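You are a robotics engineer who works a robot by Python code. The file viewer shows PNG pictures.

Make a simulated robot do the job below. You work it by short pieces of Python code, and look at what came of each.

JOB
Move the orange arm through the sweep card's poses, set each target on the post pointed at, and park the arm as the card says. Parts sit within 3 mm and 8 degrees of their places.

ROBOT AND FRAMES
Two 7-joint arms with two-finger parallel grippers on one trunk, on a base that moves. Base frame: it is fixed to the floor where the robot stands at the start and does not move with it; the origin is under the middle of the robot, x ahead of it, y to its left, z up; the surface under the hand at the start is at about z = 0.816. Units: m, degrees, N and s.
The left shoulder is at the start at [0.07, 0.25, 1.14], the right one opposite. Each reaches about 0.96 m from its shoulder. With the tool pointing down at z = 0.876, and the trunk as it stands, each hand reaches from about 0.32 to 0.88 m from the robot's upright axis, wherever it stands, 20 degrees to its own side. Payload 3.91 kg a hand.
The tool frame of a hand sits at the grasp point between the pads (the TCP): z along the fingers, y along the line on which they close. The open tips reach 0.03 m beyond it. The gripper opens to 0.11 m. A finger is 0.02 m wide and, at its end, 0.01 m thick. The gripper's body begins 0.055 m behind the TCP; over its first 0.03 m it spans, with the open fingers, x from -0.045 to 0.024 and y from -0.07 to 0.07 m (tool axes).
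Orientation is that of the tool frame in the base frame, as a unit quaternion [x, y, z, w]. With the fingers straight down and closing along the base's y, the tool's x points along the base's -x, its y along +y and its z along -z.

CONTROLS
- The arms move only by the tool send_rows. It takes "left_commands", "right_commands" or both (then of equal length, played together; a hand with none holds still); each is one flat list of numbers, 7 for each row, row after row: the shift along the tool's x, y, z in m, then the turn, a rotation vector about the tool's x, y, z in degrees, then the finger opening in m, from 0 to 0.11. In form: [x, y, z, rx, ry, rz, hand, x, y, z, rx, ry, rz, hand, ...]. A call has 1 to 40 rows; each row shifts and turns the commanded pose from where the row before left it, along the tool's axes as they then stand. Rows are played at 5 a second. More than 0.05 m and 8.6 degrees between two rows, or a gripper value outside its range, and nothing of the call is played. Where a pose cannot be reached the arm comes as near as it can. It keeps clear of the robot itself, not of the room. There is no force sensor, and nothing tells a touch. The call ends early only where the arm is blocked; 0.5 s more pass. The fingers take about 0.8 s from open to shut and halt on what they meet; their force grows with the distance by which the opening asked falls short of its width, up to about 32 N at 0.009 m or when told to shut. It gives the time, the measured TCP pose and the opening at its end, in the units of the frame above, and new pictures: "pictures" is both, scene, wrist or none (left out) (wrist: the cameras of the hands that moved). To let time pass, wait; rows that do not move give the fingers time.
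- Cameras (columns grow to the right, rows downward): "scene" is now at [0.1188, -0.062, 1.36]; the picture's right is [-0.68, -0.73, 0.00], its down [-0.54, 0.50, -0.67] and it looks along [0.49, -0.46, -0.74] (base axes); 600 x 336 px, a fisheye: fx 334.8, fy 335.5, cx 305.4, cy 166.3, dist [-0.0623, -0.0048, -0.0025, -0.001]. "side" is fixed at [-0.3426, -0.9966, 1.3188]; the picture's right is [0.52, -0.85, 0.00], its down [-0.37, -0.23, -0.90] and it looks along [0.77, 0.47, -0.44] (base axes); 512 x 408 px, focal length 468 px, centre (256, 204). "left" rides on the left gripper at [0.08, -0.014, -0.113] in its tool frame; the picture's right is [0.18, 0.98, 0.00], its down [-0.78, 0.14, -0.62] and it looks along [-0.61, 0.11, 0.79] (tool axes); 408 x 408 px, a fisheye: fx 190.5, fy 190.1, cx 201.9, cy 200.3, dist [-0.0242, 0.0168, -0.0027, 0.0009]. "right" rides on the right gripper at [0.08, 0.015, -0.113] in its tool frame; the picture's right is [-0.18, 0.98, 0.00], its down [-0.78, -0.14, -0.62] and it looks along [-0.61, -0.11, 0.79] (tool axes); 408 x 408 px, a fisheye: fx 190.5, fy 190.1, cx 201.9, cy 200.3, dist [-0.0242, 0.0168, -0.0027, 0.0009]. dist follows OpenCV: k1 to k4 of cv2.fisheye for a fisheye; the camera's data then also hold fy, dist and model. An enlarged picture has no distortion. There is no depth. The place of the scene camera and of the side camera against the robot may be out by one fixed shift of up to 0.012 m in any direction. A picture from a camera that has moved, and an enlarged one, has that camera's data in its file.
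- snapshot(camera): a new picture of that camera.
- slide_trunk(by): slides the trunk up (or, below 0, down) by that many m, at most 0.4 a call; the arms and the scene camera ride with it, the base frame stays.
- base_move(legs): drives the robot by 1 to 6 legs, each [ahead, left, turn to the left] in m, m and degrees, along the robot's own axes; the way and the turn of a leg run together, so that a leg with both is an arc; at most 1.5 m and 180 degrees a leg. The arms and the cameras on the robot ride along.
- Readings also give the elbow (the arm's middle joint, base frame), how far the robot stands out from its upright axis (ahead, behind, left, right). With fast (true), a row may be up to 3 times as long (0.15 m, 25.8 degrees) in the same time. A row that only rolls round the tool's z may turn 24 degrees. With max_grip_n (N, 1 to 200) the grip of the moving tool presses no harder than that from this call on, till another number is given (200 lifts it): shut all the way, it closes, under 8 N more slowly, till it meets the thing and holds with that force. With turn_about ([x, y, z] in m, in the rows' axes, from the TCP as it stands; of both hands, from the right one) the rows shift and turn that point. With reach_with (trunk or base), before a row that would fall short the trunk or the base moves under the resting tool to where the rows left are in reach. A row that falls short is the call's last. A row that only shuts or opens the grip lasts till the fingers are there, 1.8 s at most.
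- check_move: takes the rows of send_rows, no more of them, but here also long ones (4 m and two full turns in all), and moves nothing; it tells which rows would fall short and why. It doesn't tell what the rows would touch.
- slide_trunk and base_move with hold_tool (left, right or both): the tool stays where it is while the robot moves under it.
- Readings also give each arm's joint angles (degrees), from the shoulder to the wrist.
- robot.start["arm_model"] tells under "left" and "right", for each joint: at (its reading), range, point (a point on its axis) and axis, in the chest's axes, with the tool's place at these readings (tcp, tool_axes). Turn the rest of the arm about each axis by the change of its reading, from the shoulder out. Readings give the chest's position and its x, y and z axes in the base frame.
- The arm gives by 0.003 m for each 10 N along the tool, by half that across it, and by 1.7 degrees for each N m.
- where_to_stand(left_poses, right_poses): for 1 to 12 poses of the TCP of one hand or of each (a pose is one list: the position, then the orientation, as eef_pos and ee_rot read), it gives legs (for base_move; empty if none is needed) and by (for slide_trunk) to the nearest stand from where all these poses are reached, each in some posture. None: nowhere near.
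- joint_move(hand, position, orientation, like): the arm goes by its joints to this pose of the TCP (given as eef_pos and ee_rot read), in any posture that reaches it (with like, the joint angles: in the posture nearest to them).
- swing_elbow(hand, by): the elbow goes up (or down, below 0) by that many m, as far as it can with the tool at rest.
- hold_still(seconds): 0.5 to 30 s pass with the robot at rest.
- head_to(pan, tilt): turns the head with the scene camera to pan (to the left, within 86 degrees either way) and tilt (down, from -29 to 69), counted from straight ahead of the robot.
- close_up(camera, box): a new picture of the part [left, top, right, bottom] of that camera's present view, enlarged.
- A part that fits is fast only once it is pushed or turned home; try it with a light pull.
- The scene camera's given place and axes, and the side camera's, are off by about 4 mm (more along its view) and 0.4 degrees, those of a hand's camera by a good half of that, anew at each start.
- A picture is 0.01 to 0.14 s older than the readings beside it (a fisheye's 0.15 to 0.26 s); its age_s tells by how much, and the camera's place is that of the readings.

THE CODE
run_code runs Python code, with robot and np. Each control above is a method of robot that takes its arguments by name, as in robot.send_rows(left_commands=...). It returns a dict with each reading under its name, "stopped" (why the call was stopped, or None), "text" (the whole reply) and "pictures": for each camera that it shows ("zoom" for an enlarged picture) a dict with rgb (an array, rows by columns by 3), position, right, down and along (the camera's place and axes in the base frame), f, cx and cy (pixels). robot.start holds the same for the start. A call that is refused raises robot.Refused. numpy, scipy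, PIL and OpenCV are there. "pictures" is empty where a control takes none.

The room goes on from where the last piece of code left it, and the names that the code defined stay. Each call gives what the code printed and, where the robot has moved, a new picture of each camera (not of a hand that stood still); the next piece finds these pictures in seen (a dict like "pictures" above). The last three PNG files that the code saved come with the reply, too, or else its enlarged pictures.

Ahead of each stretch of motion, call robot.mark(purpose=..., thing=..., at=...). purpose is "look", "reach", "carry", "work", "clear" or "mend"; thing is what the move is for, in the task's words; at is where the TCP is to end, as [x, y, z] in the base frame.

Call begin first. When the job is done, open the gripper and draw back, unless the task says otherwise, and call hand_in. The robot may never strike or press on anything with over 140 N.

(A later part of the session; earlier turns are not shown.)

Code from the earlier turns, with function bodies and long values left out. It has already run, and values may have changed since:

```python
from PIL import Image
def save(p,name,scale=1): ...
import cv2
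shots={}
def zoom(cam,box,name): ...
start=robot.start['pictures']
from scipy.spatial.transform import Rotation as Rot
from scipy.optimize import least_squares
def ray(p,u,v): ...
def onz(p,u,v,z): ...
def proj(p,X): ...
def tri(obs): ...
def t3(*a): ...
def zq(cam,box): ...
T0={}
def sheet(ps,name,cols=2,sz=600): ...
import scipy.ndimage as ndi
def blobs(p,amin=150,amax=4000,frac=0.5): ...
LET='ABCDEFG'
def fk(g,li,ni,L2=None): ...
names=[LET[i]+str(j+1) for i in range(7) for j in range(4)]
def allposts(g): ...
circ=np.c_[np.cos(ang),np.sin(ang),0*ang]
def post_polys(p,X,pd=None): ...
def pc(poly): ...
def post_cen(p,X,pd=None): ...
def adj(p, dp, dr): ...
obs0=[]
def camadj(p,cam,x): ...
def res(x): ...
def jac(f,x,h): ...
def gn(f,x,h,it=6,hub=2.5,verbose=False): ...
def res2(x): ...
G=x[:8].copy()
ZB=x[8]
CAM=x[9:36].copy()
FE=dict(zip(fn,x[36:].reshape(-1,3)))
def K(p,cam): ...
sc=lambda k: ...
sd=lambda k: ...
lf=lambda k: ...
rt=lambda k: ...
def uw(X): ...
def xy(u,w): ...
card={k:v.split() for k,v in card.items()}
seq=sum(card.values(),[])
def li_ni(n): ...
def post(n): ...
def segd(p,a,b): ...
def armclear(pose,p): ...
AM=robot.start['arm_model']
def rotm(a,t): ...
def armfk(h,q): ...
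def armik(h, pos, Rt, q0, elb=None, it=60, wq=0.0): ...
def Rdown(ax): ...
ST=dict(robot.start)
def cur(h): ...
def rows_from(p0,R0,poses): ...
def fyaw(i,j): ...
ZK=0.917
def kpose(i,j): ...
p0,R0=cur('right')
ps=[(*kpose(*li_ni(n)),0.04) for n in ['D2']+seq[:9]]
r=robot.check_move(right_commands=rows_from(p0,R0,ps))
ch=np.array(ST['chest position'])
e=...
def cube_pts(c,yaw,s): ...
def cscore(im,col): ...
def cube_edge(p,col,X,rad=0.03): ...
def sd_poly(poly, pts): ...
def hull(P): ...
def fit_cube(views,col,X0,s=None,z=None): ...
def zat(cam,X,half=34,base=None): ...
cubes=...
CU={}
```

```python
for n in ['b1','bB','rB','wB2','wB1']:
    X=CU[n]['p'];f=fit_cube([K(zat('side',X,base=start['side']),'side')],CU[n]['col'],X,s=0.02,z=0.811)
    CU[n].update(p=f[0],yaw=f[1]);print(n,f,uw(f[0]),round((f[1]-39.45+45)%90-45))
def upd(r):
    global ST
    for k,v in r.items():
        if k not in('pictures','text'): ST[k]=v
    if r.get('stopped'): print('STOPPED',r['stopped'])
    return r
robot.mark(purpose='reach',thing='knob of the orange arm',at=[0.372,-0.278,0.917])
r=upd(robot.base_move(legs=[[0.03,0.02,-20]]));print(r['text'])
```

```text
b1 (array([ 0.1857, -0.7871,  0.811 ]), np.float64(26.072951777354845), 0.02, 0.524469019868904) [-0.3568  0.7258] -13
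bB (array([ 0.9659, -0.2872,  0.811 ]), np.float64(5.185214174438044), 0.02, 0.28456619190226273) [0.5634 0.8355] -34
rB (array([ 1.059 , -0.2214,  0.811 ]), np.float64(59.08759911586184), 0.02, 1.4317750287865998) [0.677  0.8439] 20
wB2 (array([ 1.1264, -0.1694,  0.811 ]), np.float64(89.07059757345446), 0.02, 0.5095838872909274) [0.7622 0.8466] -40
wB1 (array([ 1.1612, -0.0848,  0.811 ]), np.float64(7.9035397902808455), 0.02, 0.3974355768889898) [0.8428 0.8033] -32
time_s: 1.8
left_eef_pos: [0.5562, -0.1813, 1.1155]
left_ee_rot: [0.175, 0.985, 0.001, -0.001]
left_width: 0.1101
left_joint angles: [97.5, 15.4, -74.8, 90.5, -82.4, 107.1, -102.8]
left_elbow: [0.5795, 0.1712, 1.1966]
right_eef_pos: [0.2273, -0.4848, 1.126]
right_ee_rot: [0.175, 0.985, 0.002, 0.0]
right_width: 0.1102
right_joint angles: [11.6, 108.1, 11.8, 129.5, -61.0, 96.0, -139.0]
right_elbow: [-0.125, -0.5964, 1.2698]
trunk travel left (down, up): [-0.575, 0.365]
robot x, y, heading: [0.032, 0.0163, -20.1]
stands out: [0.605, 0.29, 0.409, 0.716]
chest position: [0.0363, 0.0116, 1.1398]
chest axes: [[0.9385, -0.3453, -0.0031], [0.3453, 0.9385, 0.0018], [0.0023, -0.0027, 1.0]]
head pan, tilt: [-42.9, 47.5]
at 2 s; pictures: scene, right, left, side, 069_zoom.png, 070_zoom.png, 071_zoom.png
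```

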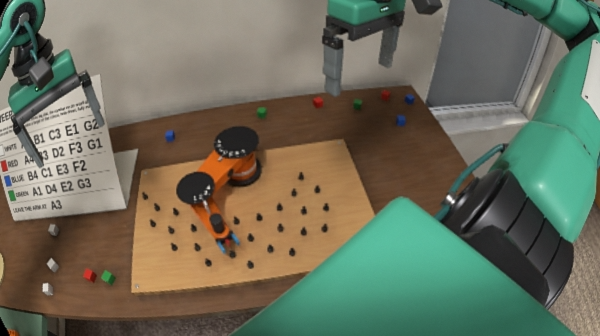

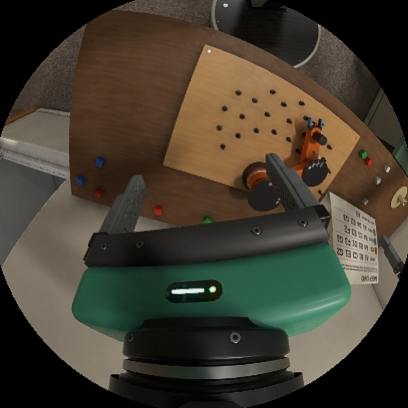

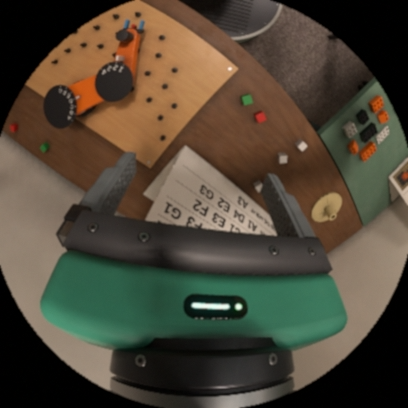

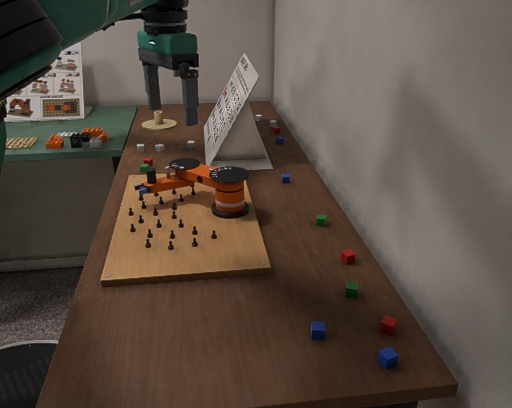

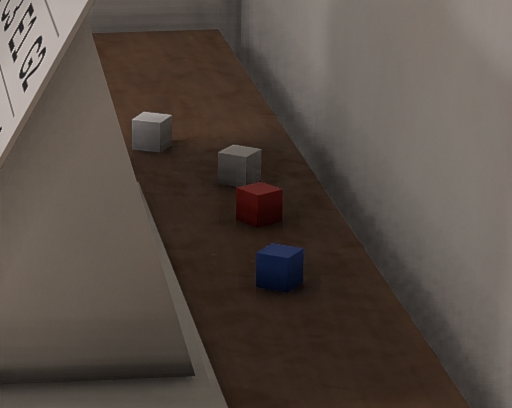

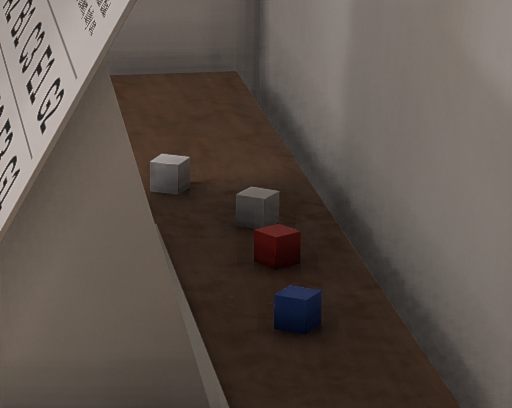

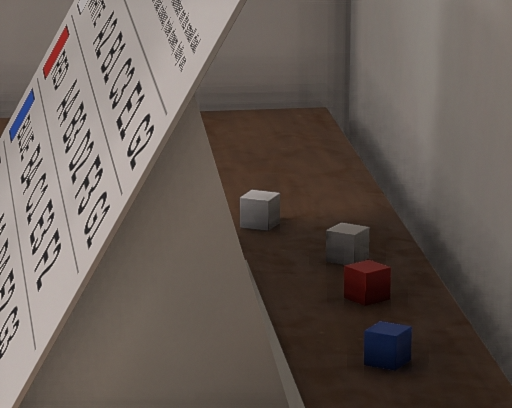

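```python
PD=dict(rc=0.006,hc=0.005,rp=0.0028,hp=0.018,ch=0.0015)
HE={'right':CAM[12:18].copy(),'left':CAM[18:24].copy()}
BD=dict(bx=G[0],by=G[1],t0=G[4],zb=ZB)
def setG():
    global G,ZB
    G=np.array([BD['bx'],BD['by'],0.13,0.11,BD['t0'],20,65,25]);ZB=BD['zb']
setG()
def K(p,cam):
    if cam in HE: return adj(p,HE[cam][:3],HE[cam][3:])
    return camadj(p,cam,CAM)
OBS=[];STAND=1;filled=set()
def lite(p): return {k:v for k,v in p.items() if k!='rgb'}
def blobs2(p,amin=40):
    im=cv2.GaussianBlur(p['rgb'],(0,0),0.7).astype(float);Rr=im[...,0]-im[...,2]*0.95
    bg=cv2.medianBlur(np.clip(cv2.resize(Rr,None,fx=.5,fy=.5),0,255).astype(np.uint8),61).astype(float);bg=cv2.resize(bg,Rr.shape[::-1])
    m=(Rr<0.40*bg)&(bg>25)&(im.max(2)<150)
    m=ndi.binary_fill_holes(m);lab,n=ndi.label(m);out=[]
    for i,sl in enumerate(ndi.find_objects(lab)):
        mm=lab[sl]==i+1;a=mm.sum()
        if a<amin or sl[0].start<=1 or sl[1].start<=1 or sl[0].stop>=m.shape[0]-1 or sl[1].stop>=m.shape[1]-1: continue
        yy,xx=np.nonzero(mm);out.append((xx.mean()+sl[1].start,yy.mean()+sl[0].start,a))
    return out
def collect(cam,size=90,tol=0.006,base=None,keep=None):
    p=base or robot.snapshot(camera=cam)['pictures'][cam];H,Wd=p['rgb'].shape[:2]
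    P=np.c_[allposts(G),np.full(28,ZB)];uv=proj(K(p,cam),P+[0,0,0.008])
    todo=[i for i in range(28) if names[i] not in filled and 15<uv[i,0]<Wd-15 and 15<uv[i,1]<H-15 and (cam not in HE or (np.hypot(*(uv[i]-[202,200]))<185 and uv[i,1]<240))]
    out=[];mg=size*0.13
    while todo:
        i0=min(todo,key=lambda i:uv[i,0]);l=np.clip(uv[i0,0]-mg,0,Wd-size)
        cand=[i for i in todo if uv[i,0]<l+size-mg]
        t=max((np.clip(uv[i,1]-mg,0,H-size) for i in cand if uv[i,1]<=uv[i0,1] and uv[i0,1]-uv[i,1]<size-2*mg),key=lambda t:sum(t+mg-1<=uv[i,1]<=t+size-mg for i in cand))
        ins=[i for i in cand if t+mg-1<=uv[i,1]<=t+size-mg or i==i0]
        z=zq(cam,[l,t,l+size,t+size]);zk=K(z,cam);B=blobs2(z)
        if keep is not None: keep.append(z)
        for i in ins:
            todo.remove(i);c,A=post_cen(zk,P[i]);sc_=zk['f']/((P[i]-zk['position'])@zk['along'])
            if not B: continue
            u,v,a=min(B,key=lambda b:np.hypot(b[0]-c[0],b[1]-c[1]))
            if np.hypot(u-c[0],v-c[1])<tol*sc_ and 0.8<a/A<1.12: out.append((lite(z),i,u,v,a/A,sc_))
    return out
def addobs(cam,**kw):
    o=collect(cam,**kw)
    if len(o)>=3: OBS.append(dict(cam=cam,stand=STAND,o=o))
    print(cam,len(o),'posts; area ratio',np.round(np.median([k[4] for k in o]),2) if o else None)
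for cam,ks in (('right',['r1','r2']),('left',['l2']),('scene',['sc1','sc2']),('side',['sd1'])):
    OBS.append(dict(cam=cam,stand=0,o=[(lite(T0[k]),i,u,v,1,T0[k]['f']/((np.r_[allposts(G)[i],ZB]-T0[k]['position'])@T0[k]['along'])) for k,c,i,u,v,a in obs0 if k in ks]))
addobs('right',size=70);addobs('left',size=70);addobs('scene',size=110,tol=0.012)
OFF=-50
def kpose(i,j): return np.r_[fk(G,i,j,0.084),ZK],Rdown(fyaw(i,j)+OFF)
p0,R0=cur('right')
for part in (['D2']+seq[:9],['D2']+seq[9:16],['D2']+seq[16:]+['B2','A3']):
    print(robot.check_move(right_commands=rows_from(p0,R0,[(*kpose(*li_ni(n)),0.04) for n in part]))['text'])
```

```text
right 17 posts; area ratio 0.97
left 9 posts; area ratio 0.87
scene 25 posts; area ratio 0.92
right hand would fall short: row 2, 3, 4, 8 (row 2: joint 1, 2 at its end (1 is at the shoulder); short by 0.103 m and 34.0 degrees; another posture of the arm reaches the last pose; with reach_with the robot looks for a place from which the rows are in reach)
right hand would fall short: row 4, 5, 7, 8 (row 4: joint 1, 2 at its end (1 is at the shoulder); short by 0.047 m and 32.0 degrees; another posture of the arm reaches the last pose; with reach_with the robot looks for a place from which the rows are in reach)
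right hand would fall short: row 4, 5 (row 4: joint 1, 2 at its end (1 is at the shoulder); short by 0.042 m and 19.0 degrees; another posture of the arm reaches the last pose; with reach_with the robot looks for a place from which the rows are in reach)
at 2 s; pictures: scene, side, 085_zoom.png, 086_zoom.png, 087_zoom.png
```

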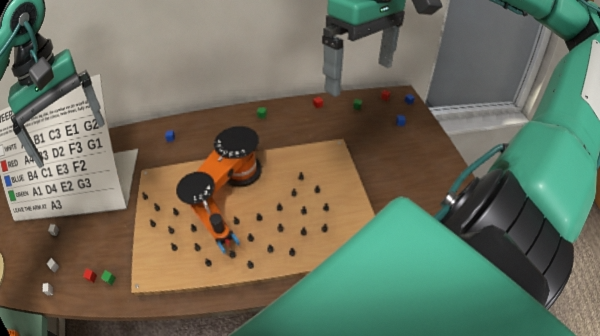

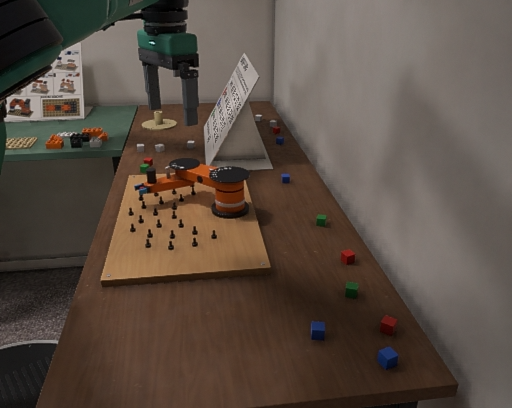

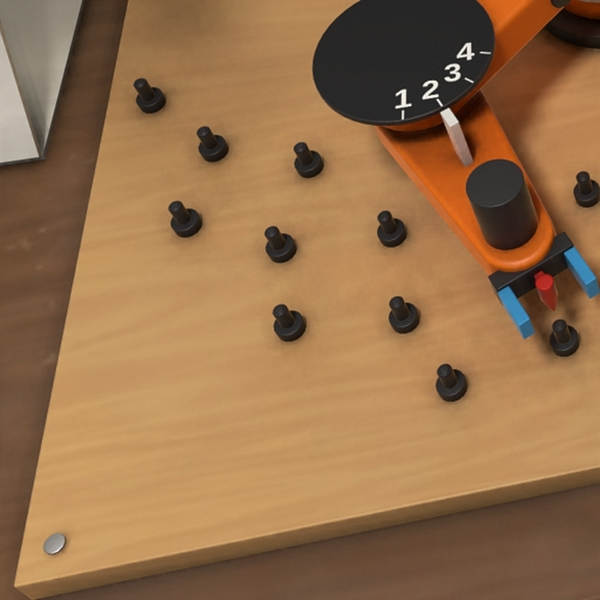

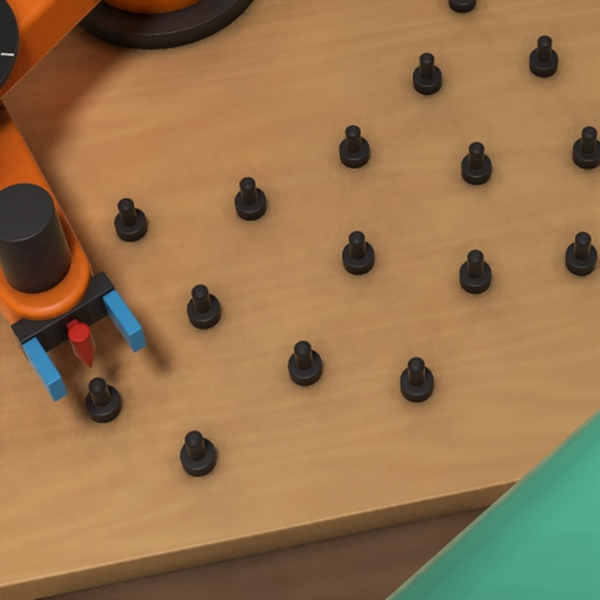

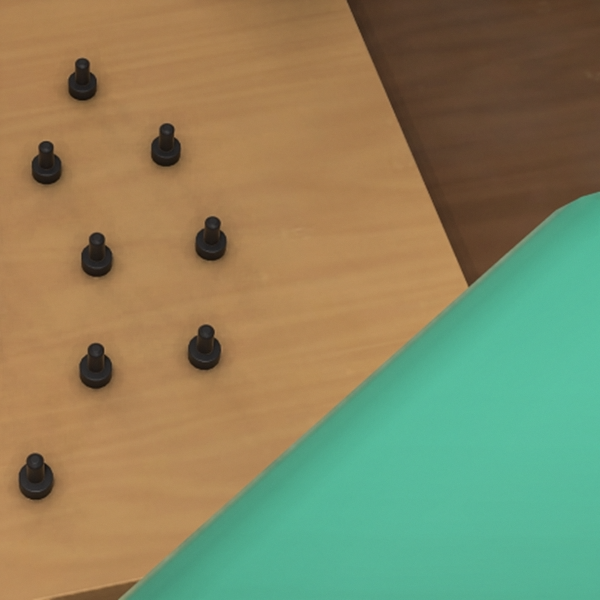

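```python
HEPR={'right':np.zeros(6),'left':np.zeros(6)}
SOFF={}
def calib(verbose=True):
    global HE,BD,SOFF
    stands=sorted({b['stand'] for b in OBS});ref=STAND
    oth=[s for s in stands if s!=ref]
    nb=len(OBS)
    # x: board 4, HE 12, stands 3 each, per-batch 6 each
    x0=np.r_[BD['bx'],BD['by'],BD['t0'],BD['zb'],HE['right'],HE['left'],np.zeros(3*len(oth)),np.concatenate([b.get('d',np.zeros(6)) for b in OBS])]
    ng=16+3*len(oth)
    # fixed offset from the 3D reference point to the blob centroid
    pre=[]
    Pn=np.c_[allposts(G),np.full(28,ZB)]
    for b in OBS:
        if 'uv' not in b:
            b['uv']=[]
            for p,i,u,v,ar,s in b['o']:
                pk=K(p,b['cam']);c,_=post_cen(pk,Pn[i]);b['uv'].append(np.array([u,v])-(c-proj(pk,Pn[i]+[0,0,0.007])[0]))
            b['uv']=np.array(b['uv']);b['i']=np.array([k[1] for k in b['o']]);b['s']=np.array([k[5] for k in b['o']])
            b['n']=np.array([[(uv[0]-k[0]['cx'])/k[0]['f'],(uv[1]-k[0]['cy'])/k[0]['f']] for k,uv in zip(b['o'],b['uv'])]);b['f']=np.array([k[0]['f'] for k in b['o']])
    def rb(b,xg,d):
        g=np.array([xg[0],xg[1],0.13,0.11,xg[2],20,65,25]);P=np.c_[allposts(g),np.full(28,xg[3]+0.007)][b['i']]
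        if b['stand']!=ref:
            s=xg[16+3*oth.index(b['stand']):][:3];P=(P-[g[0],g[1],0])@rotm([0,0,1],s[2]).T+[g[0]+s[0],g[1]+s[1],0]
        h={'right':xg[4:10],'left':xg[10:16]}.get(b['cam'],np.zeros(6))+d
        q=adj(b['o'][0][0],h[:3],h[3:]);X=P-q['position'];z=X@q['along']
        e=np.c_[X@q['right']/z,X@q['down']/z]-b['n']
        sig=np.hypot(0.4/b['f'],0.00012/z)*(1+(b['n']**2).sum(1))
        sp,sr=(0.0003,0.0012) if b['cam'] in HE else (0.008,0.007)
        return np.r_[(e/sig[:,None]).ravel(),d[:3]/sp,d[3:]/sr]
    x=x0.copy();h=np.r_[1e-5,1e-5,1e-3,1e-5,np.full(ng-4,1e-5)]
    for it in range(4):
        rows=[];rr=[];sizes=[]
        for k,b in enumerate(OBS):
            xg=x[:ng];d=x[ng+6*k:ng+6*k+6];r=rb(b,xg,d);J=np.zeros((len(r),len(x)))
            J[:,:ng]=jac(lambda y:rb(b,y,d),xg,h);J[:,ng+6*k:ng+6*k+6]=jac(lambda y:rb(b,xg,y),d,np.full(6,1e-5))
            w=np.sqrt(np.minimum(1,2.0/np.maximum(np.abs(r),1e-9))) if it else np.ones(len(r));w[-6:]=1
            rows.append(J*w[:,None]);rr.append(r*w);b['rms']=np.sqrt((r[:-6]**2).mean())
        pr=np.r_[np.tile([0.002]*3+[0.004]*3,2),np.tile([0.003,0.003,0.003],len(oth))]
        Jp=np.zeros((ng-4,len(x)));Jp[np.arange(ng-4),4+np.arange(ng-4)]=1/pr
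        J=np.vstack(rows+[Jp]);r=np.concatenate(rr+[x[4:ng]/pr]);Hs=J.T@J
        x-=np.linalg.solve(Hs,J.T@r)
    sd_=np.sqrt(np.diag(np.linalg.inv(Hs)))
    BD=dict(bx=x[0],by=x[1],t0=x[2],zb=x[3]);HE={'right':x[4:10].copy(),'left':x[10:16].copy()};setG()
    for k,b in enumerate(OBS): b['d']=x[ng+6*k:ng+6*k+6].copy()
    if verbose:
        print('board',x[:4],'+-',sd_[:4]);print('HE right',x[4:10]*1e3,'+-',(sd_[4:10]*1e3).round(1));print('HE left',x[10:16]*1e3,'+-',(sd_[10:16]*1e3).round(1));print('stands',oth,x[16:ng]*1e3)
        for b in OBS[-6:]: print('  ',b['cam'],b['stand'],len(b['o']),round(b['rms'],2),(b['d']*1e3).round(1))
calib()
def chest(): return np.array(ST['chest position']),np.array(ST['chest axes']).T
def ikw(h,p,Rm,q0,ch=None):
    c,Rc=ch or chest();q,e=armik(h,Rc.T@(p-c),Rc.T@Rm,q0);return q,e,Rc@armfk(h,q)[2][3]+c
for h in('left','right'):
    c,Rc=chest();print(h,Rc@armfk(h,ST[h+'_joint angles'])[0]+c,ST[h+'_eef_pos'])
q=np.array([100,50,-75,125,-82,100,-100.])
for n in ['D2','A2','B1','E1','G2','A4','G1','A1','G3','B2']:
    q,e,el=ikw('right',*kpose(*li_ni(n)),q);print(n,q.round(0),round(e,4),el)
```

```text
board [ 0.4489 -0.4432 89.4261  0.8179] +- [0.0016 0.0016 0.1356 0.0014]
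HE right [-1.5503  1.7108 -4.1539 -1.391  -1.9123  4.693 ] +- [1.5 1.5 1.5 2.8 2.2 2.2]
HE left [ 1.366   0.4293  4.6427 -4.7466  1.4425 -0.3103] +- [1.6 1.5 1.5 3.  2.9 2.6]
stands [0] [-0.3591 -0.4842 -0.0495]
   left 0 8 0.29 [-0.1  0.1  0.  -0.9 -0.6 -0.7]
   scene 0 18 0.1 [ 8.8  6.2 -1.5 -2.2  1.8 -9.1]
   side 0 17 0.27 [ 2.8 10.5 -1.4 -3.3 -1.7 -2.4]
   right 1 17 0.3 [-0.1  0.1  0.  -1.1 -0.9  0.6]
   left 1 9 0.19 [ 0.1 -0.1  0.1  0.5  0.7  0.7]
   scene 1 25 0.25 [ 7.5  5.3 -1.1 -2.   1.5 -8.5]
left [ 0.5533 -0.1788  1.1171] [0.5562, -0.1813, 1.1155]
right [ 0.225  -0.4829  1.128 ] [0.2273, -0.4848, 1.126]
D2 [ 84.  46. -89. 130. -96.  90. -41.] 0.0 [ 0.1936 -0.6003  1.1086]
A2 [ 84.  31. -87.  96. -95.  91.   0.] 0.0 [ 0.2788 -0.5417  1.1049]
B1 [ 84.  29. -87. 101. -95.  91.  11.] 0.0 [ 0.2857 -0.5351  1.1024]
E1 [ 83.  49. -89. 136. -96.  90. -32.] 0.0 [ 0.171  -0.6109  1.1081]
G2 [  85.   79.  -91.  138.  -95.   87. -125.] 0.0 [-0.0312 -0.6423  1.1305]
A4 [ 85.  41. -89. 107. -94.  89. -48.] 0.0 [ 0.2236 -0.5839  1.1134]
G1 [ 84.  77. -91. 143. -96.  87. -93.] 0.0 [-0.016  -0.6436  1.1279]
A1 [ 85.  27. -87.  88. -95.  90.  21.] 0.0 [ 0.2967 -0.525   1.1075]
G3 [  85.   77.  -91.  132.  -95.   87. -155.] 0.0001 [-0.0206 -0.6433  1.1308]
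B2 [ 84.  34. -88. 108. -95.  90. -11.] 0.0 [ 0.264  -0.5546  1.1075]
at 2 s; pictures: none, as the robot has not moved
```

```python
from scipy.spatial.transform import Slerp
CMD={h:(*cur(h),0.11) for h in('left','right')}
def sync(h,w=None): CMD[h]=(*cur(h),CMD[h][2] if w is None else w)
def timeparam(ps,Rs,vmax=0.04,wmax=8.0,ramp=2.5,nmin=1):
    # even, eased sampling of a dense pose path; vmax (m) and wmax (deg) per row
    ps=np.array(ps);rot=Rot.from_matrix(np.array(Rs))
    dl=np.linalg.norm(np.diff(ps,axis=0),axis=1);da=np.degrees((rot[:-1].inv()*rot[1:]).magnitude())
    vm=np.broadcast_to(vmax,len(ps))[1:]
    c=np.r_[0,np.cumsum(np.maximum(dl/vm,da/wmax)+1e-9)];L=c[-1]
    n=max(nmin,int(np.ceil(L)))
    while True:
        k=np.arange(n)+0.5;v=np.minimum(1,np.minimum(k,n-k)/ramp+0.1)
        if v.sum()>=L*v.max() or (v.sum()>=L): break
        n+=1
    s=np.cumsum(v)/v.sum()*L
    return np.interp(s,c,np.arange(len(ps))),ps,rot
def sample(ps,Rs,ws,**kw):
    t,ps,rot=timeparam(ps,Rs,**kw);ix=np.arange(len(ps));t=np.clip(t,0,len(ps)-1)
    RR=Slerp(ix,rot)(t).as_matrix()
    return [(np.array([np.interp(a,ix,ps[:,k]) for k in range(3)]),RR[i],float(np.interp(a,ix,ws))) for i,a in enumerate(t)]
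def line(h,p,Rm=None,w=None,**kw):
    p0,R0,w0=CMD[h];Rm=R0 if Rm is None else Rm;w=w0 if w is None else w
    s=np.linspace(0,1,30);rv=Rot.from_matrix(R0.T@Rm).as_rotvec()
    return sample([p0+(np.array(p)-p0)*a for a in s],[R0@Rot.from_rotvec(rv*a).as_matrix() for a in s],w0+(w-w0)*s,**kw)
def play(pictures=None,quiet=False,extra={},**hands):
    n=max(len(v) for v in hands.values());r=None
    hands={h:list(v)+[v[-1]]*(n-len(v)) for h,v in hands.items()}
    for a in range(0,n,40):
        kw={h+'_commands':rows_from(CMD[h][0],CMD[h][1],v[a:a+40]) for h,v in hands.items()}
        if pictures: kw['pictures']=pictures
        r=upd(robot.send_rows(**kw,**extra))
        for h,v in hands.items(): CMD[h]=v[a:a+40][-1]
        if r['stopped']:
            print(r['text'])
            for h in hands: sync(h)
            raise RuntimeError('stopped')
    if not quiet:
        for h in hands:
            p,Rm=cur(h);print(h,n,'rows; t',ST['time_s'],'pos',p,'err mm',((p-CMD[h][0])*1e3).round(1),'rot err',np.degrees(Rot.from_matrix(Rm@CMD[h][1].T).as_rotvec()).round(2),'w',ST[h+'_width'],'q',np.round(ST[h+'_joint angles']))
    return r
OFF=-70
qa=np.array(ST['right_joint angles']);c,Rc=chest()
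pk,Rk=kpose(3,1);pk=pk+[0,0,0.065]
qb,e,el=ikw('right',pk,Rk,[84,46,-89,130,-96,90,-21],ch=(c+[0,0,0.07],Rc));print(qb,el)
for a in np.linspace(0,1,6):
    f=armfk('right',qa+(qb-qa)*a);print(Rc@f[0]+c+[0,0,0.07],(Rc@f[1])[:,2],Rc@f[2][3]+c+[0,0,0.07])
robot.mark(purpose='reach',thing='knob of the orange arm',at=[float(v) for v in kpose(3,1)[0]])
play(left=line('left',[0.61,0.09,1.06]))
r=upd(robot.slide_trunk(by=0.07));sync('left');sync('right')
r=upd(robot.joint_move(hand='right',position=[float(v) for v in pk],orientation=[float(v) for v in Rot.from_matrix(Rk).as_quat()],like=[float(v) for v in qb]));print(r['text'])
CMD['right']=(pk,Rk,0.11)
```

```text
[ 83.3258  45.5477 -89.4776 129.5957 -96.3083  89.723  -20.5955] [ 0.1934 -0.6002  1.176 ]
[ 0.225  -0.4829  1.198 ] [ 0.0003  0.0015 -1.    ] [-0.1241 -0.5977  1.3394]
[ 0.2366 -0.4922  1.1337] [ 0.0506  0.14   -0.9889] [-0.1228 -0.6189  1.251 ]
[ 0.2737 -0.4608  1.0742] [ 0.0592  0.2421 -0.9684] [-0.0763 -0.6334  1.1773]
[ 0.3196 -0.3997  1.0318] [ 0.0287  0.2691 -0.9627] [ 0.0042 -0.6377  1.1354]
[ 0.3553 -0.3296  1.0043] [-0.0072  0.1907 -0.9816] [ 0.1007 -0.6278  1.135 ]
[ 0.3744 -0.2769  0.982 ] [ 0.     -0.0001 -1.    ] [ 0.1934 -0.6002  1.176 ]
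left 10 rows; t 4.8 pos [0.6095 0.0916 1.0602] err mm [-0.5  1.6  0.2] rot err [0. 0. 0.] w 0.1101 q [  96.   56.  -80.  114.  -81.  102. -121.]
time_s: 10.3
left_eef_pos: [0.6099, 0.0924, 1.13]
left_ee_rot: [0.175, 0.985, 0.0, -0.001]
left_width: 0.1101
left_joint angles: [97.7, 56.1, -81.7, 113.8, -80.1, 101.6, -121.0]
left_elbow: [0.5156, 0.4443, 1.245]
right_eef_pos: [0.3743, -0.2774, 0.9804]
right_ee_rot: [0.74, 0.672, -0.001, 0.0]
right_width: 0.1102
right_joint angles: [83.6, 45.8, -89.6, 130.2, -96.3, 89.6, -20.2]
right_elbow: [0.1934, -0.6003, 1.1791]
trunk travel left (down, up): [-0.645, 0.295]
robot x, y, heading: [0.032, 0.0163, -20.1]
stands out: [0.568, 0.29, 0.647, 0.591]
chest position: [0.0373, 0.0138, 1.209]
chest axes: [[0.9387, -0.3448, -0.0036], [0.3448, 0.9387, -0.0003], [0.0035, -0.0009, 1.0]]
head pan, tilt: [-42.9, 47.5]
at 10 s; pictures: scene, right, left, side
```

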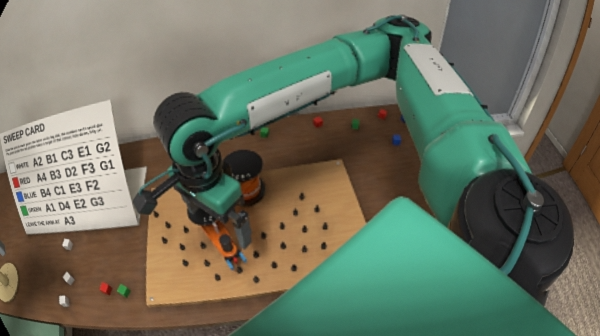

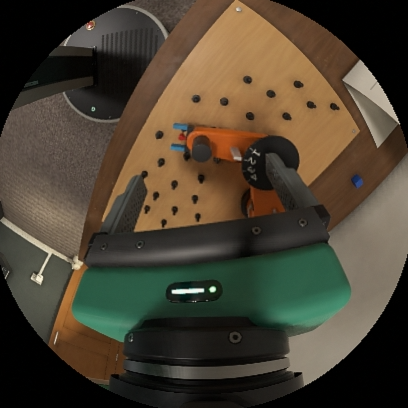

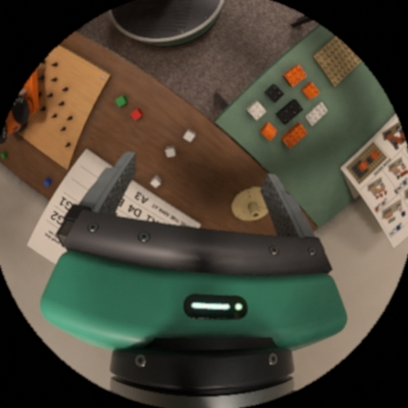

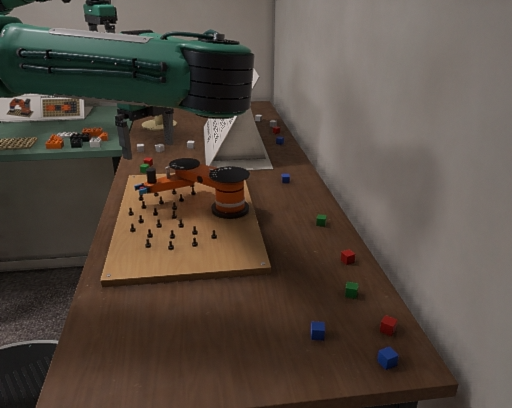

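```python
addobs('right',size=80);addobs('left',size=70);calib()
def boxpts(c,hs,Rm=np.eye(3),n=4):
    g=[np.linspace(-a,a,max(2,int(2*a/0.012)+2)) for a in hs];P=np.array(np.meshgrid(*g)).reshape(3,-1).T
    P=P[(np.abs(np.abs(P)-hs)<1e-9).any(1)];return P@Rm.T+c
def cylpts(a,b,r0,r1=None,n=16,step=0.015):
    a,b=np.array(a,float),np.array(b,float);d=b-a;L=np.linalg.norm(d);d/=L;e=np.cross(d,[0.3,0.5,0.81]);e/=np.linalg.norm(e);f=np.cross(d,e)
    t=np.linspace(0,2*np.pi,n,endpoint=False);ring=np.outer(np.cos(t),e)+np.outer(np.sin(t),f);r1=r0 if r1 is None else r1
    return np.vstack([a+d*L*s+ring*(r0+(r1-r0)*s) for s in np.linspace(0,1,int(L/step)+2)])
def handparts(h,w):
    s=1 if h=='right' else -1
    al=np.array([-0.61,-0.11*s,0.79]);ri=np.array([-0.18*s,0.98,0]);Rc_=np.c_[ri,np.cross(al,ri),al]
    return dict(f1=boxpts([0,w/2+0.005,0.016],[0.01,0.005,0.014]),f2=boxpts([0,-w/2-0.005,0.016],[0.01,0.005,0.014]),
      f3=boxpts([0,w/2+0.0075,-0.027],[0.011,0.0075,0.028]),f4=boxpts([0,-w/2-0.0075,-0.027],[0.011,0.0075,0.028]),
      body=boxpts([0,0,-0.08],[0.025,0.07,0.025]),back=boxpts([-0.034,0,-0.085],[0.011,0.03,0.02]),
      fl=cylpts([0,0,-0.105],[0,0,-0.15],0.04),cam=boxpts(np.array([0.08,0.015*s,-0.113])-al*0.016,[0.018,0.018,0.018],Rc_))
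def armparts(h,q,ch=None):
    c,Rc=ch or chest();p,Rm,pts,axs=armfk(h,q);pts=pts@Rc.T+c;axs=axs@Rc.T
    sh,el,wr=pts[1],pts[3],pts[5];d=(wr-el)/np.linalg.norm(wr-el)
    return dict(wrist=cylpts(wr-axs[5]*0.042,wr+axs[5]*0.042,0.048),fore=cylpts(el+d*0.05,wr-d*0.05,0.05,0.047),elbow=cylpts(el-axs[3]*0.045,el+axs[3]*0.045,0.055),upper=cylpts(sh,el,0.065,0.055))
def overlay(p,parts,name,scale=2):
    im=cv2.resize(p['rgb'],None,fx=scale,fy=scale,interpolation=cv2.INTER_CUBIC)
    for P in parts: cv2.polylines(im,[(hull(proj(p,P))*scale+scale/2).astype(np.int32)],True,(255,255,0),1,cv2.LINE_AA)
    Image.fromarray(im).save(name);return im
b=[b for b in OBS if b['cam']=='scene'][-1];DSC=b['d'].copy();DSD=[b for b in OBS if b['cam']=='side'][-1]['d'].copy()
def K(p,cam):
    d=HE[cam] if cam in HE else (DSC if cam=='scene' else DSD);return adj(p,d[:3],d[3:])
p,Rm=cur('right');parts=[P@Rm.T+p for P in handparts('right',0.11).values()]+list(armparts('right',ST['right_joint angles']).values())
overlay(K(zq('scene',[120,20,370,270]),'scene'),parts,'a.png')
overlay(K(seen['side'],'side'),parts,'b.png')
z=zq('right',[165,105,255,195]);shots['knob']=z;zk=K(z,'right');kp=fk(G,3,1,0.084)
overlay(zk,[np.r_[kp,0.908]+circ*0.011,np.r_[kp,0.877]+circ*0.011,np.r_[fk(G,3,1,0.11),0.8696]+circ*0.003,np.r_[fk(G,3,1,0),0.906]+circ*0.036],'c.png')
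```

```text
right 19 posts; area ratio 0.92
left 3 posts; area ratio 0.85
board [ 0.4476 -0.4435 89.3236  0.818 ] +- [0.0006 0.0005 0.1153 0.0014]
HE right [-2.0927  0.3513 -5.0995 -2.4784 -2.1741  4.8584] +- [0.8 1.  1.2 1.6 1.7 1.9]
HE left [ 1.5709  0.0625  4.2491 -3.7535 -1.357  -0.089 ] +- [1.2 1.4 1.3 2.8 2.3 2.2]
stands [0] [-0.3273 -0.9053  0.8537]
   side 0 17 0.27 [ 1.9 11.1 -2.8 -3.4 -1.  -2. ]
   right 1 17 0.34 [-0.1  0.1  0.  -1.  -1.3  1.5]
   left 1 9 0.23 [ 0.2 -0.1  0.1  0.3  0.9  0.9]
   scene 1 25 0.25 [ 8.1  5.7 -1.6 -2.   2.7 -7.1]
   right 1 19 0.36 [ 0.  -0.  -0.  -0.2  0.9 -0.9]
   left 1 3 0.22 [-0.1  0.  -0.1  0.4 -1.  -0.4]
at 10 s; pictures: a.png, b.png, c.png
```

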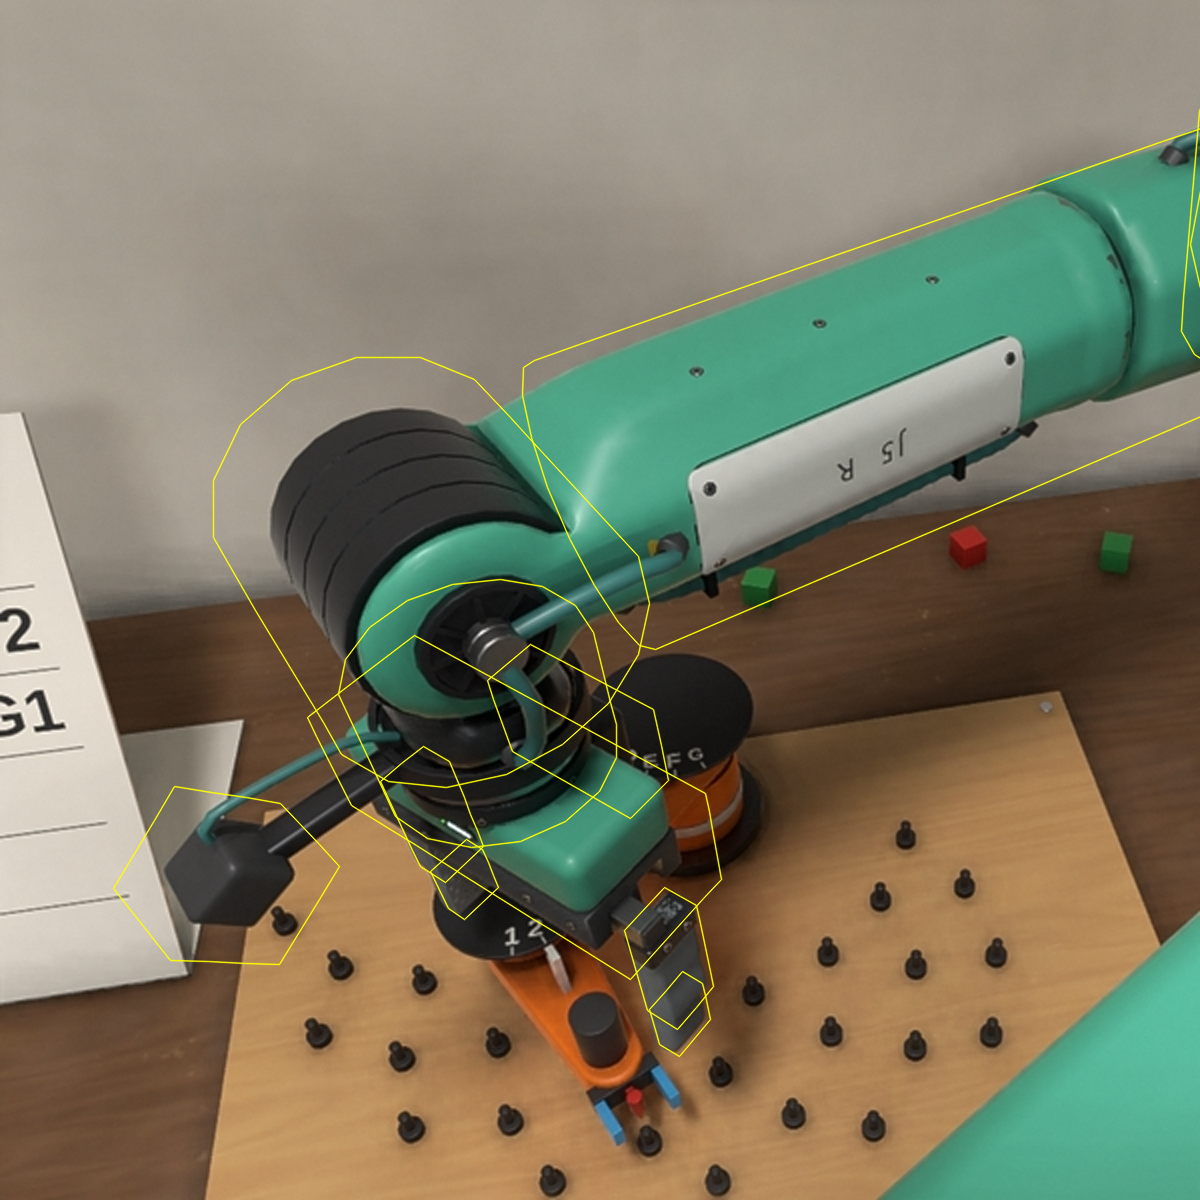

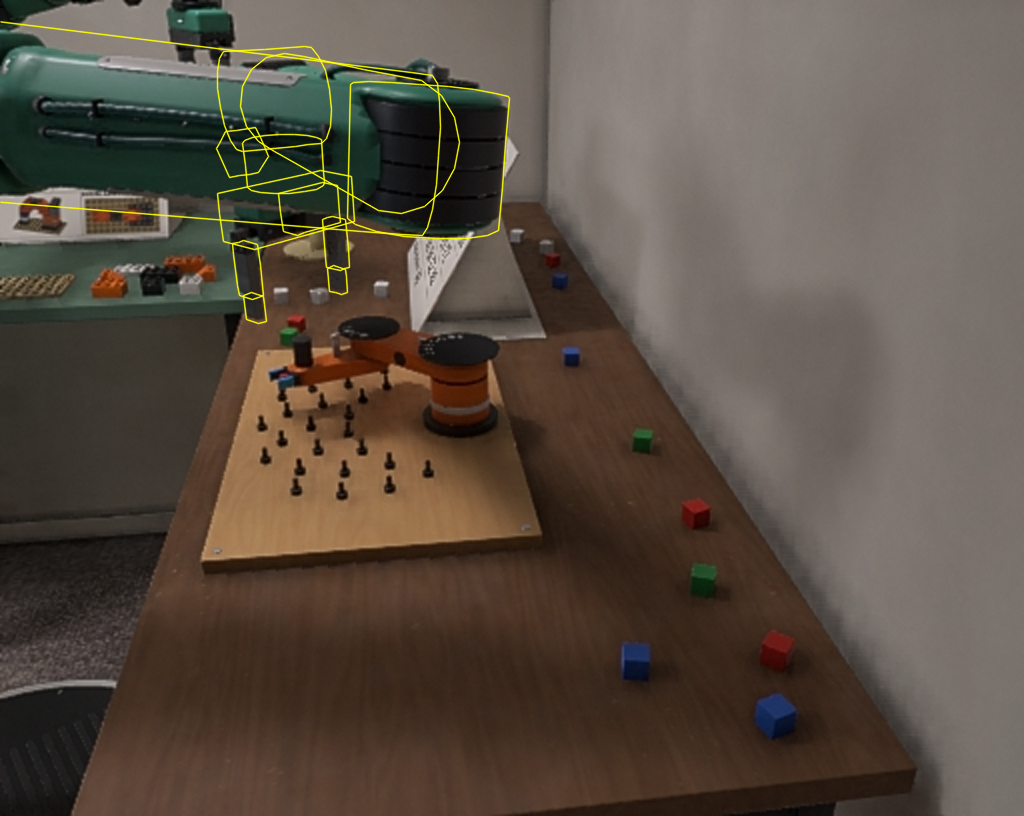

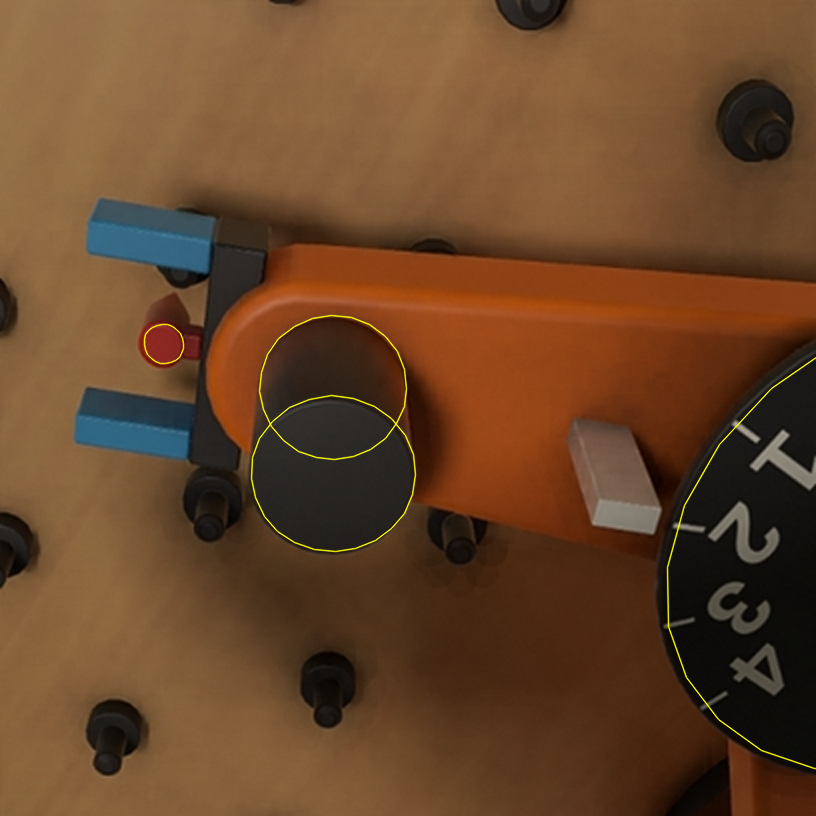

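```python
def handparts(h,w):
    s=1 if h=='right' else -1
    al=np.array([-0.61,-0.11*s,0.79]);ri=np.array([-0.18*s,0.98,0]);Rc_=np.c_[ri,np.cross(al,ri),al]
    return dict(f1=boxpts([0,w/2+0.005,0.016],[0.01,0.005,0.014]),f2=boxpts([0,-w/2-0.005,0.016],[0.01,0.005,0.014]),
      f3=boxpts([0,w/2+0.0075,-0.027],[0.011,0.0075,0.028]),f4=boxpts([0,-w/2-0.0075,-0.027],[0.011,0.0075,0.028]),
      body=boxpts([0,0,-0.08],[0.024,0.068,0.025]),back=boxpts([-0.034,0,-0.09],[0.011,0.03,0.02]),
      fl=cylpts([0,0,-0.105],[0,0,-0.15],0.036),cam=boxpts(np.array([0.08,0.015*s,-0.113])-al*0.016,[0.013,0.013,0.013],Rc_))
def armparts(h,q,ch=None):
    c,Rc=ch or chest();p,Rm,pts,axs=armfk(h,q);pts=pts@Rc.T+c;axs=axs@Rc.T
    sh,el,wr=pts[1],pts[3],pts[5];d=(wr-el)/np.linalg.norm(wr-el)
    return dict(wrist=cylpts(wr-axs[5]*0.042,wr+axs[5]*0.042,0.041),fore=cylpts(el+d*0.05,wr-d*0.04,0.047,0.043),elbow=cylpts(el-axs[3]*0.045,el+axs[3]*0.045,0.055),upper=cylpts(sh,el,0.062,0.052))
ZT=0.802
cs=zq('scene',[0,90,160,250]);cd=zq('side',[190,95,290,175]);cr=zq('right',[320,45,408,155]);cl=zq('left',[15,135,135,275])
shots.update(cs=cs,cd=cd,cr=cr,cl=cl)
save(cs,'a.png',2);sheet([cd,cr,cl],'b.png',3)
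```

```text
at 10 s; pictures: a.png, b.png
```

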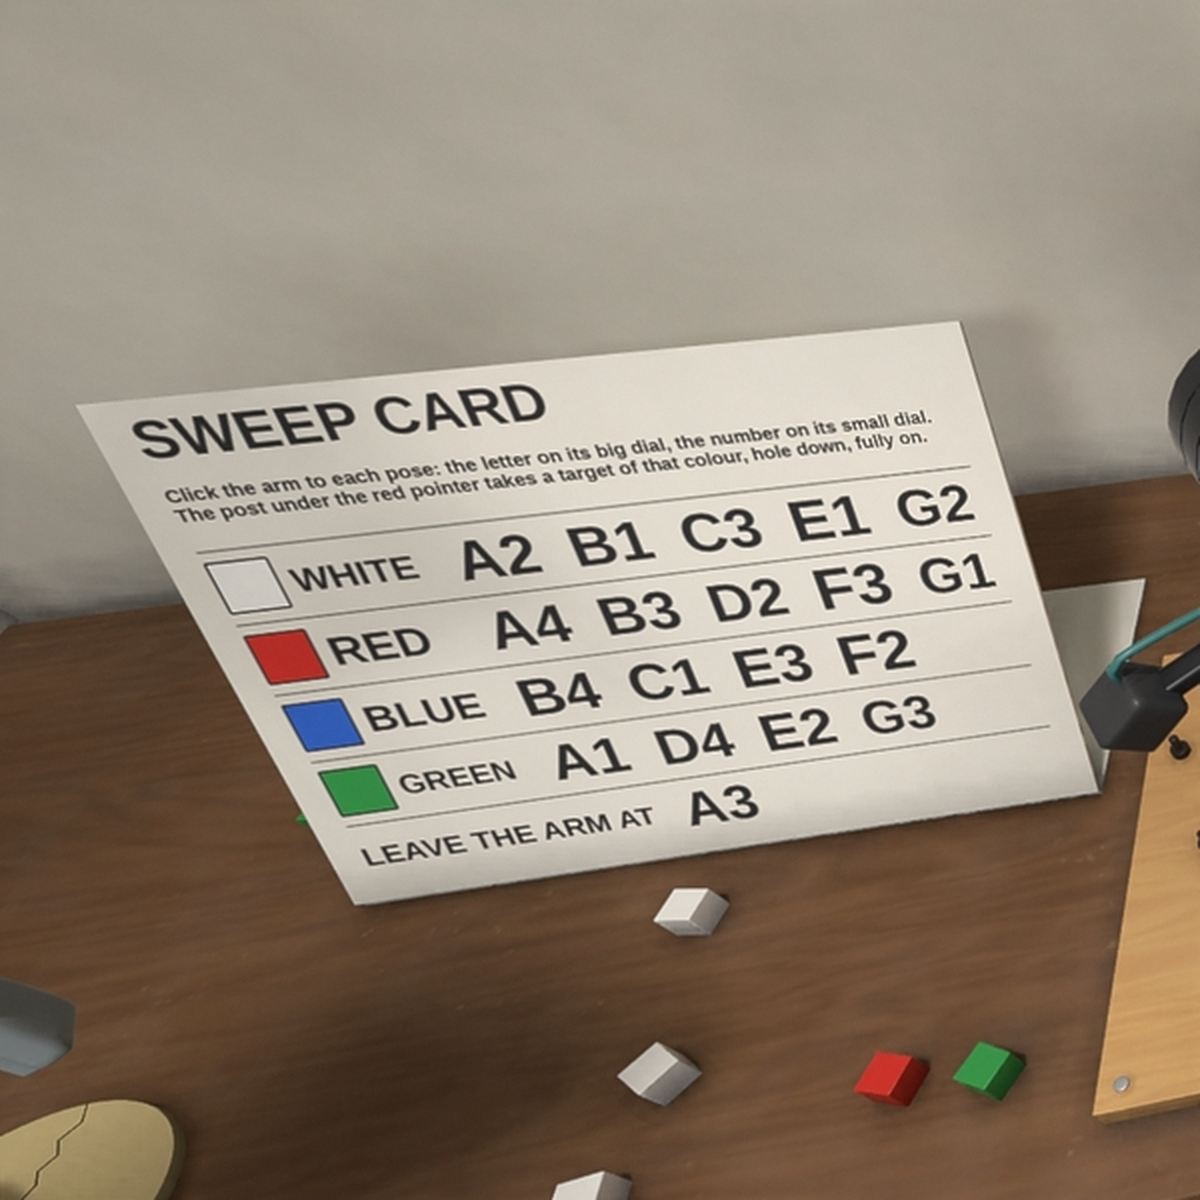

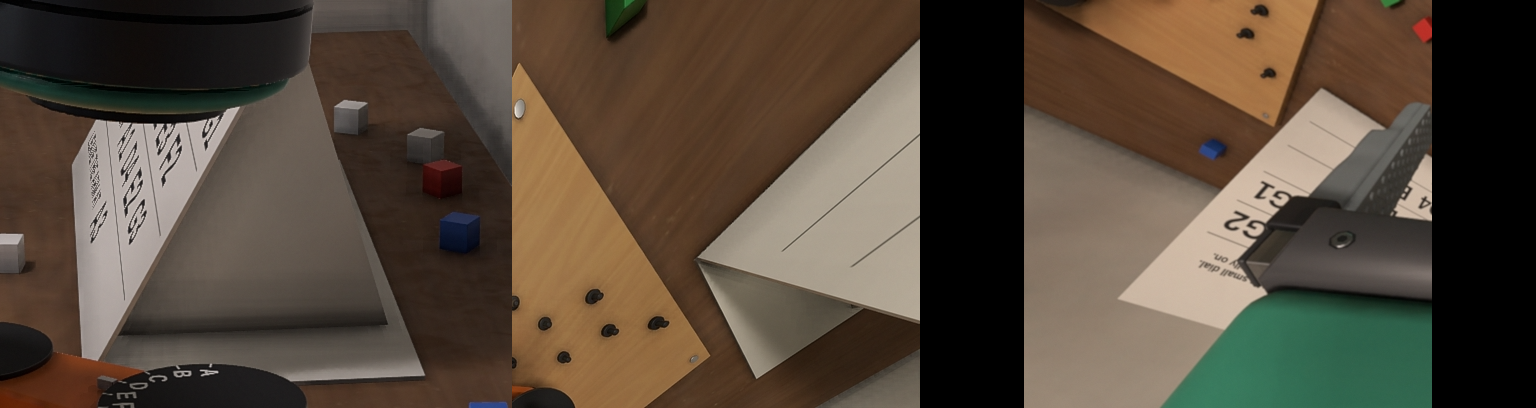

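```python
csk,cdk,crk,clk=K(cs,'scene'),K(cd,'side'),K(cr,'right'),K(cl,'left');SD=K(start['side'],'side')
def show(n,t): print(n,uw(t[0]),round(t[0][2],4),t[1])
show('top R',tri([(csk,480,161),(clk,94,298),(SD,259,76)]))
show('bot R',tri([(csk,549,396),(clk,298,88),(crk,185,260)]))
show('back R',tri([(csk,572.5,289.5),(cdk,424,376),(crk,244,378)]))
show('bot L',tri([(csk,178,452),(cdk,73,163)]));print(uw(onz(csk,178,452,0.804)))
show('top L',tri([(csk,38,203),(SD,244.5,53.5)]))
print('gusset',uw(onz(cdk,386,323,0.804)),uw(onz(crk,343,306,0.804)))
print('green peek',uw(onz(csk,149,409,0.82)),uw(onz(csk,149,409,0.803)))
```

```text
top R [0.3382 0.7329] 1.0671 [0.0013, 0.0006, 0.0015]
bot R [0.3421 0.5851] 0.8039 [0.0011, 0.0008, 0.0014]
back R [0.3369 0.7747] 0.8041 [0.0001, 0.0003, 0.0004]
bot L [0.7601 0.5926] 0.8087 [0.0008, 0.0008]
[0.7647 0.5951]
top L [0.7606 0.744 ] 1.0647 [0.0008, 0.0008]
gusset [0.4247 0.7668] [0.4218 0.7678]
green peek [0.8146 0.6558] [0.8364 0.6703]
at 10 s; pictures: none, as the robot has not moved
```

```python
def P3(u,w,z): return np.r_[xy(u,w),z]
cA,cB,cC=P3(0.342,0.585,0.803),P3(0.765,0.595,0.803),P3(0.338,0.733,1.067)
ce1=(cB-cA)/np.linalg.norm(cB-cA);ce2=cC-cA-((cC-cA)@ce1)*ce1;cH=np.linalg.norm(ce2);ce2/=cH;ce3=np.cross(ce1,ce2);cL=np.linalg.norm(cB-cA)
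def boxd(Q,lo,hi):
    d=np.maximum(np.array(lo)-Q,Q-np.array(hi));return np.linalg.norm(np.maximum(d,0),axis=1)+np.minimum(d.max(1),0)
def carddist(P):
    Q=(P-cA)@np.c_[ce1,ce2,ce3];d1=boxd(Q,[-0.002,0,-0.004],[cL+0.002,cH+0.002,0.002])
    cw=np.r_[ce1[1],-ce1[0],0];Q2=(P-cA)@np.c_[ce1,cw,[0,0,1]]
    d2=boxd(Q2,[0,0,-0.01],[cL,0.191,0.003])
    # gusset: triangle (0,0),(0.181,0),(0.125,0.225) in (depth,height), from 0.08 to 0.345 along the card
    n1=np.array([0.225,0.056]);n1/=np.linalg.norm(n1);n2=np.array([-0.225,0.125]);n2/=np.linalg.norm(n2)
    dt=np.maximum.reduce([(Q2[:,1:]-[0.181,0])@n1,Q2[:,1:]@n2,Q2[:,2]-0.225]);da=np.maximum(0.08-Q2[:,0],Q2[:,0]-0.345)
    d3=np.hypot(np.maximum(dt,0),np.maximum(da,0))+np.minimum(np.maximum(dt,da),0)
    return np.minimum(np.minimum(d1,d2),d3)
WALL=0.912
def walldist(P): return WALL-uw(P)[:,1]
_hp={}
def handpts(h,p,Rm,w):
    k=(h,round(w,3))
    if k not in _hp: _hp[k]=np.vstack(list(handparts(h,w).values()))
    return _hp[k]@Rm.T+p
for OFF in (-70,-50,-40,-150,-180):
    q=np.array(ST['right_joint angles']);o=[]
    for n in ['A1','A2','B1','G3']:
        p,Rm=kpose(*li_ni(n));q,e,el=ikw('right',p,Rm,q)
        o.append((n,round(carddist(np.vstack([handpts('right',p,Rm,0.022)]+list(armparts('right',q).values()))).min(),3),round(q[6]),round(e,3)))
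    print(OFF,o)
```

```text
-70 [('A1', np.float64(0.018), 40, np.float64(0.0)), ('A2', np.float64(0.065), 20, np.float64(0.0)), ('B1', np.float64(0.094), 31, np.float64(0.0)), ('G3', np.float64(0.361), -134, np.float64(0.0))]
-50 [('A1', np.float64(0.033), 20, np.float64(0.0)), ('A2', np.float64(0.073), 0, np.float64(0.0)), ('B1', np.float64(0.09), 11, np.float64(0.0)), ('G3', np.float64(0.369), -154, np.float64(0.0))]
-40 [('A1', np.float64(0.045), 10, np.float64(0.0)), ('A2', np.float64(0.065), -10, np.float64(0.0)), ('B1', np.float64(0.085), 1, np.float64(0.0)), ('G3', np.float64(0.374), -164, np.float64(0.0))]
-150 [('A1', np.float64(0.028), 120, np.float64(0.0)), ('A2', np.float64(0.065), 99, np.float64(0.0)), ('B1', np.float64(0.092), 110, np.float64(0.0)), ('G3', np.float64(0.346), -54, np.float64(0.0))]
-180 [('A1', np.float64(0.026), -171, np.float64(0.199)), ('A2', np.float64(0.063), -171, np.float64(0.305)), ('B1', np.float64(0.084), -171, np.float64(0.245)), ('G3', np.float64(0.331), -23, np.float64(0.0))]
at 10 s; pictures: none, as the robot has not moved
```

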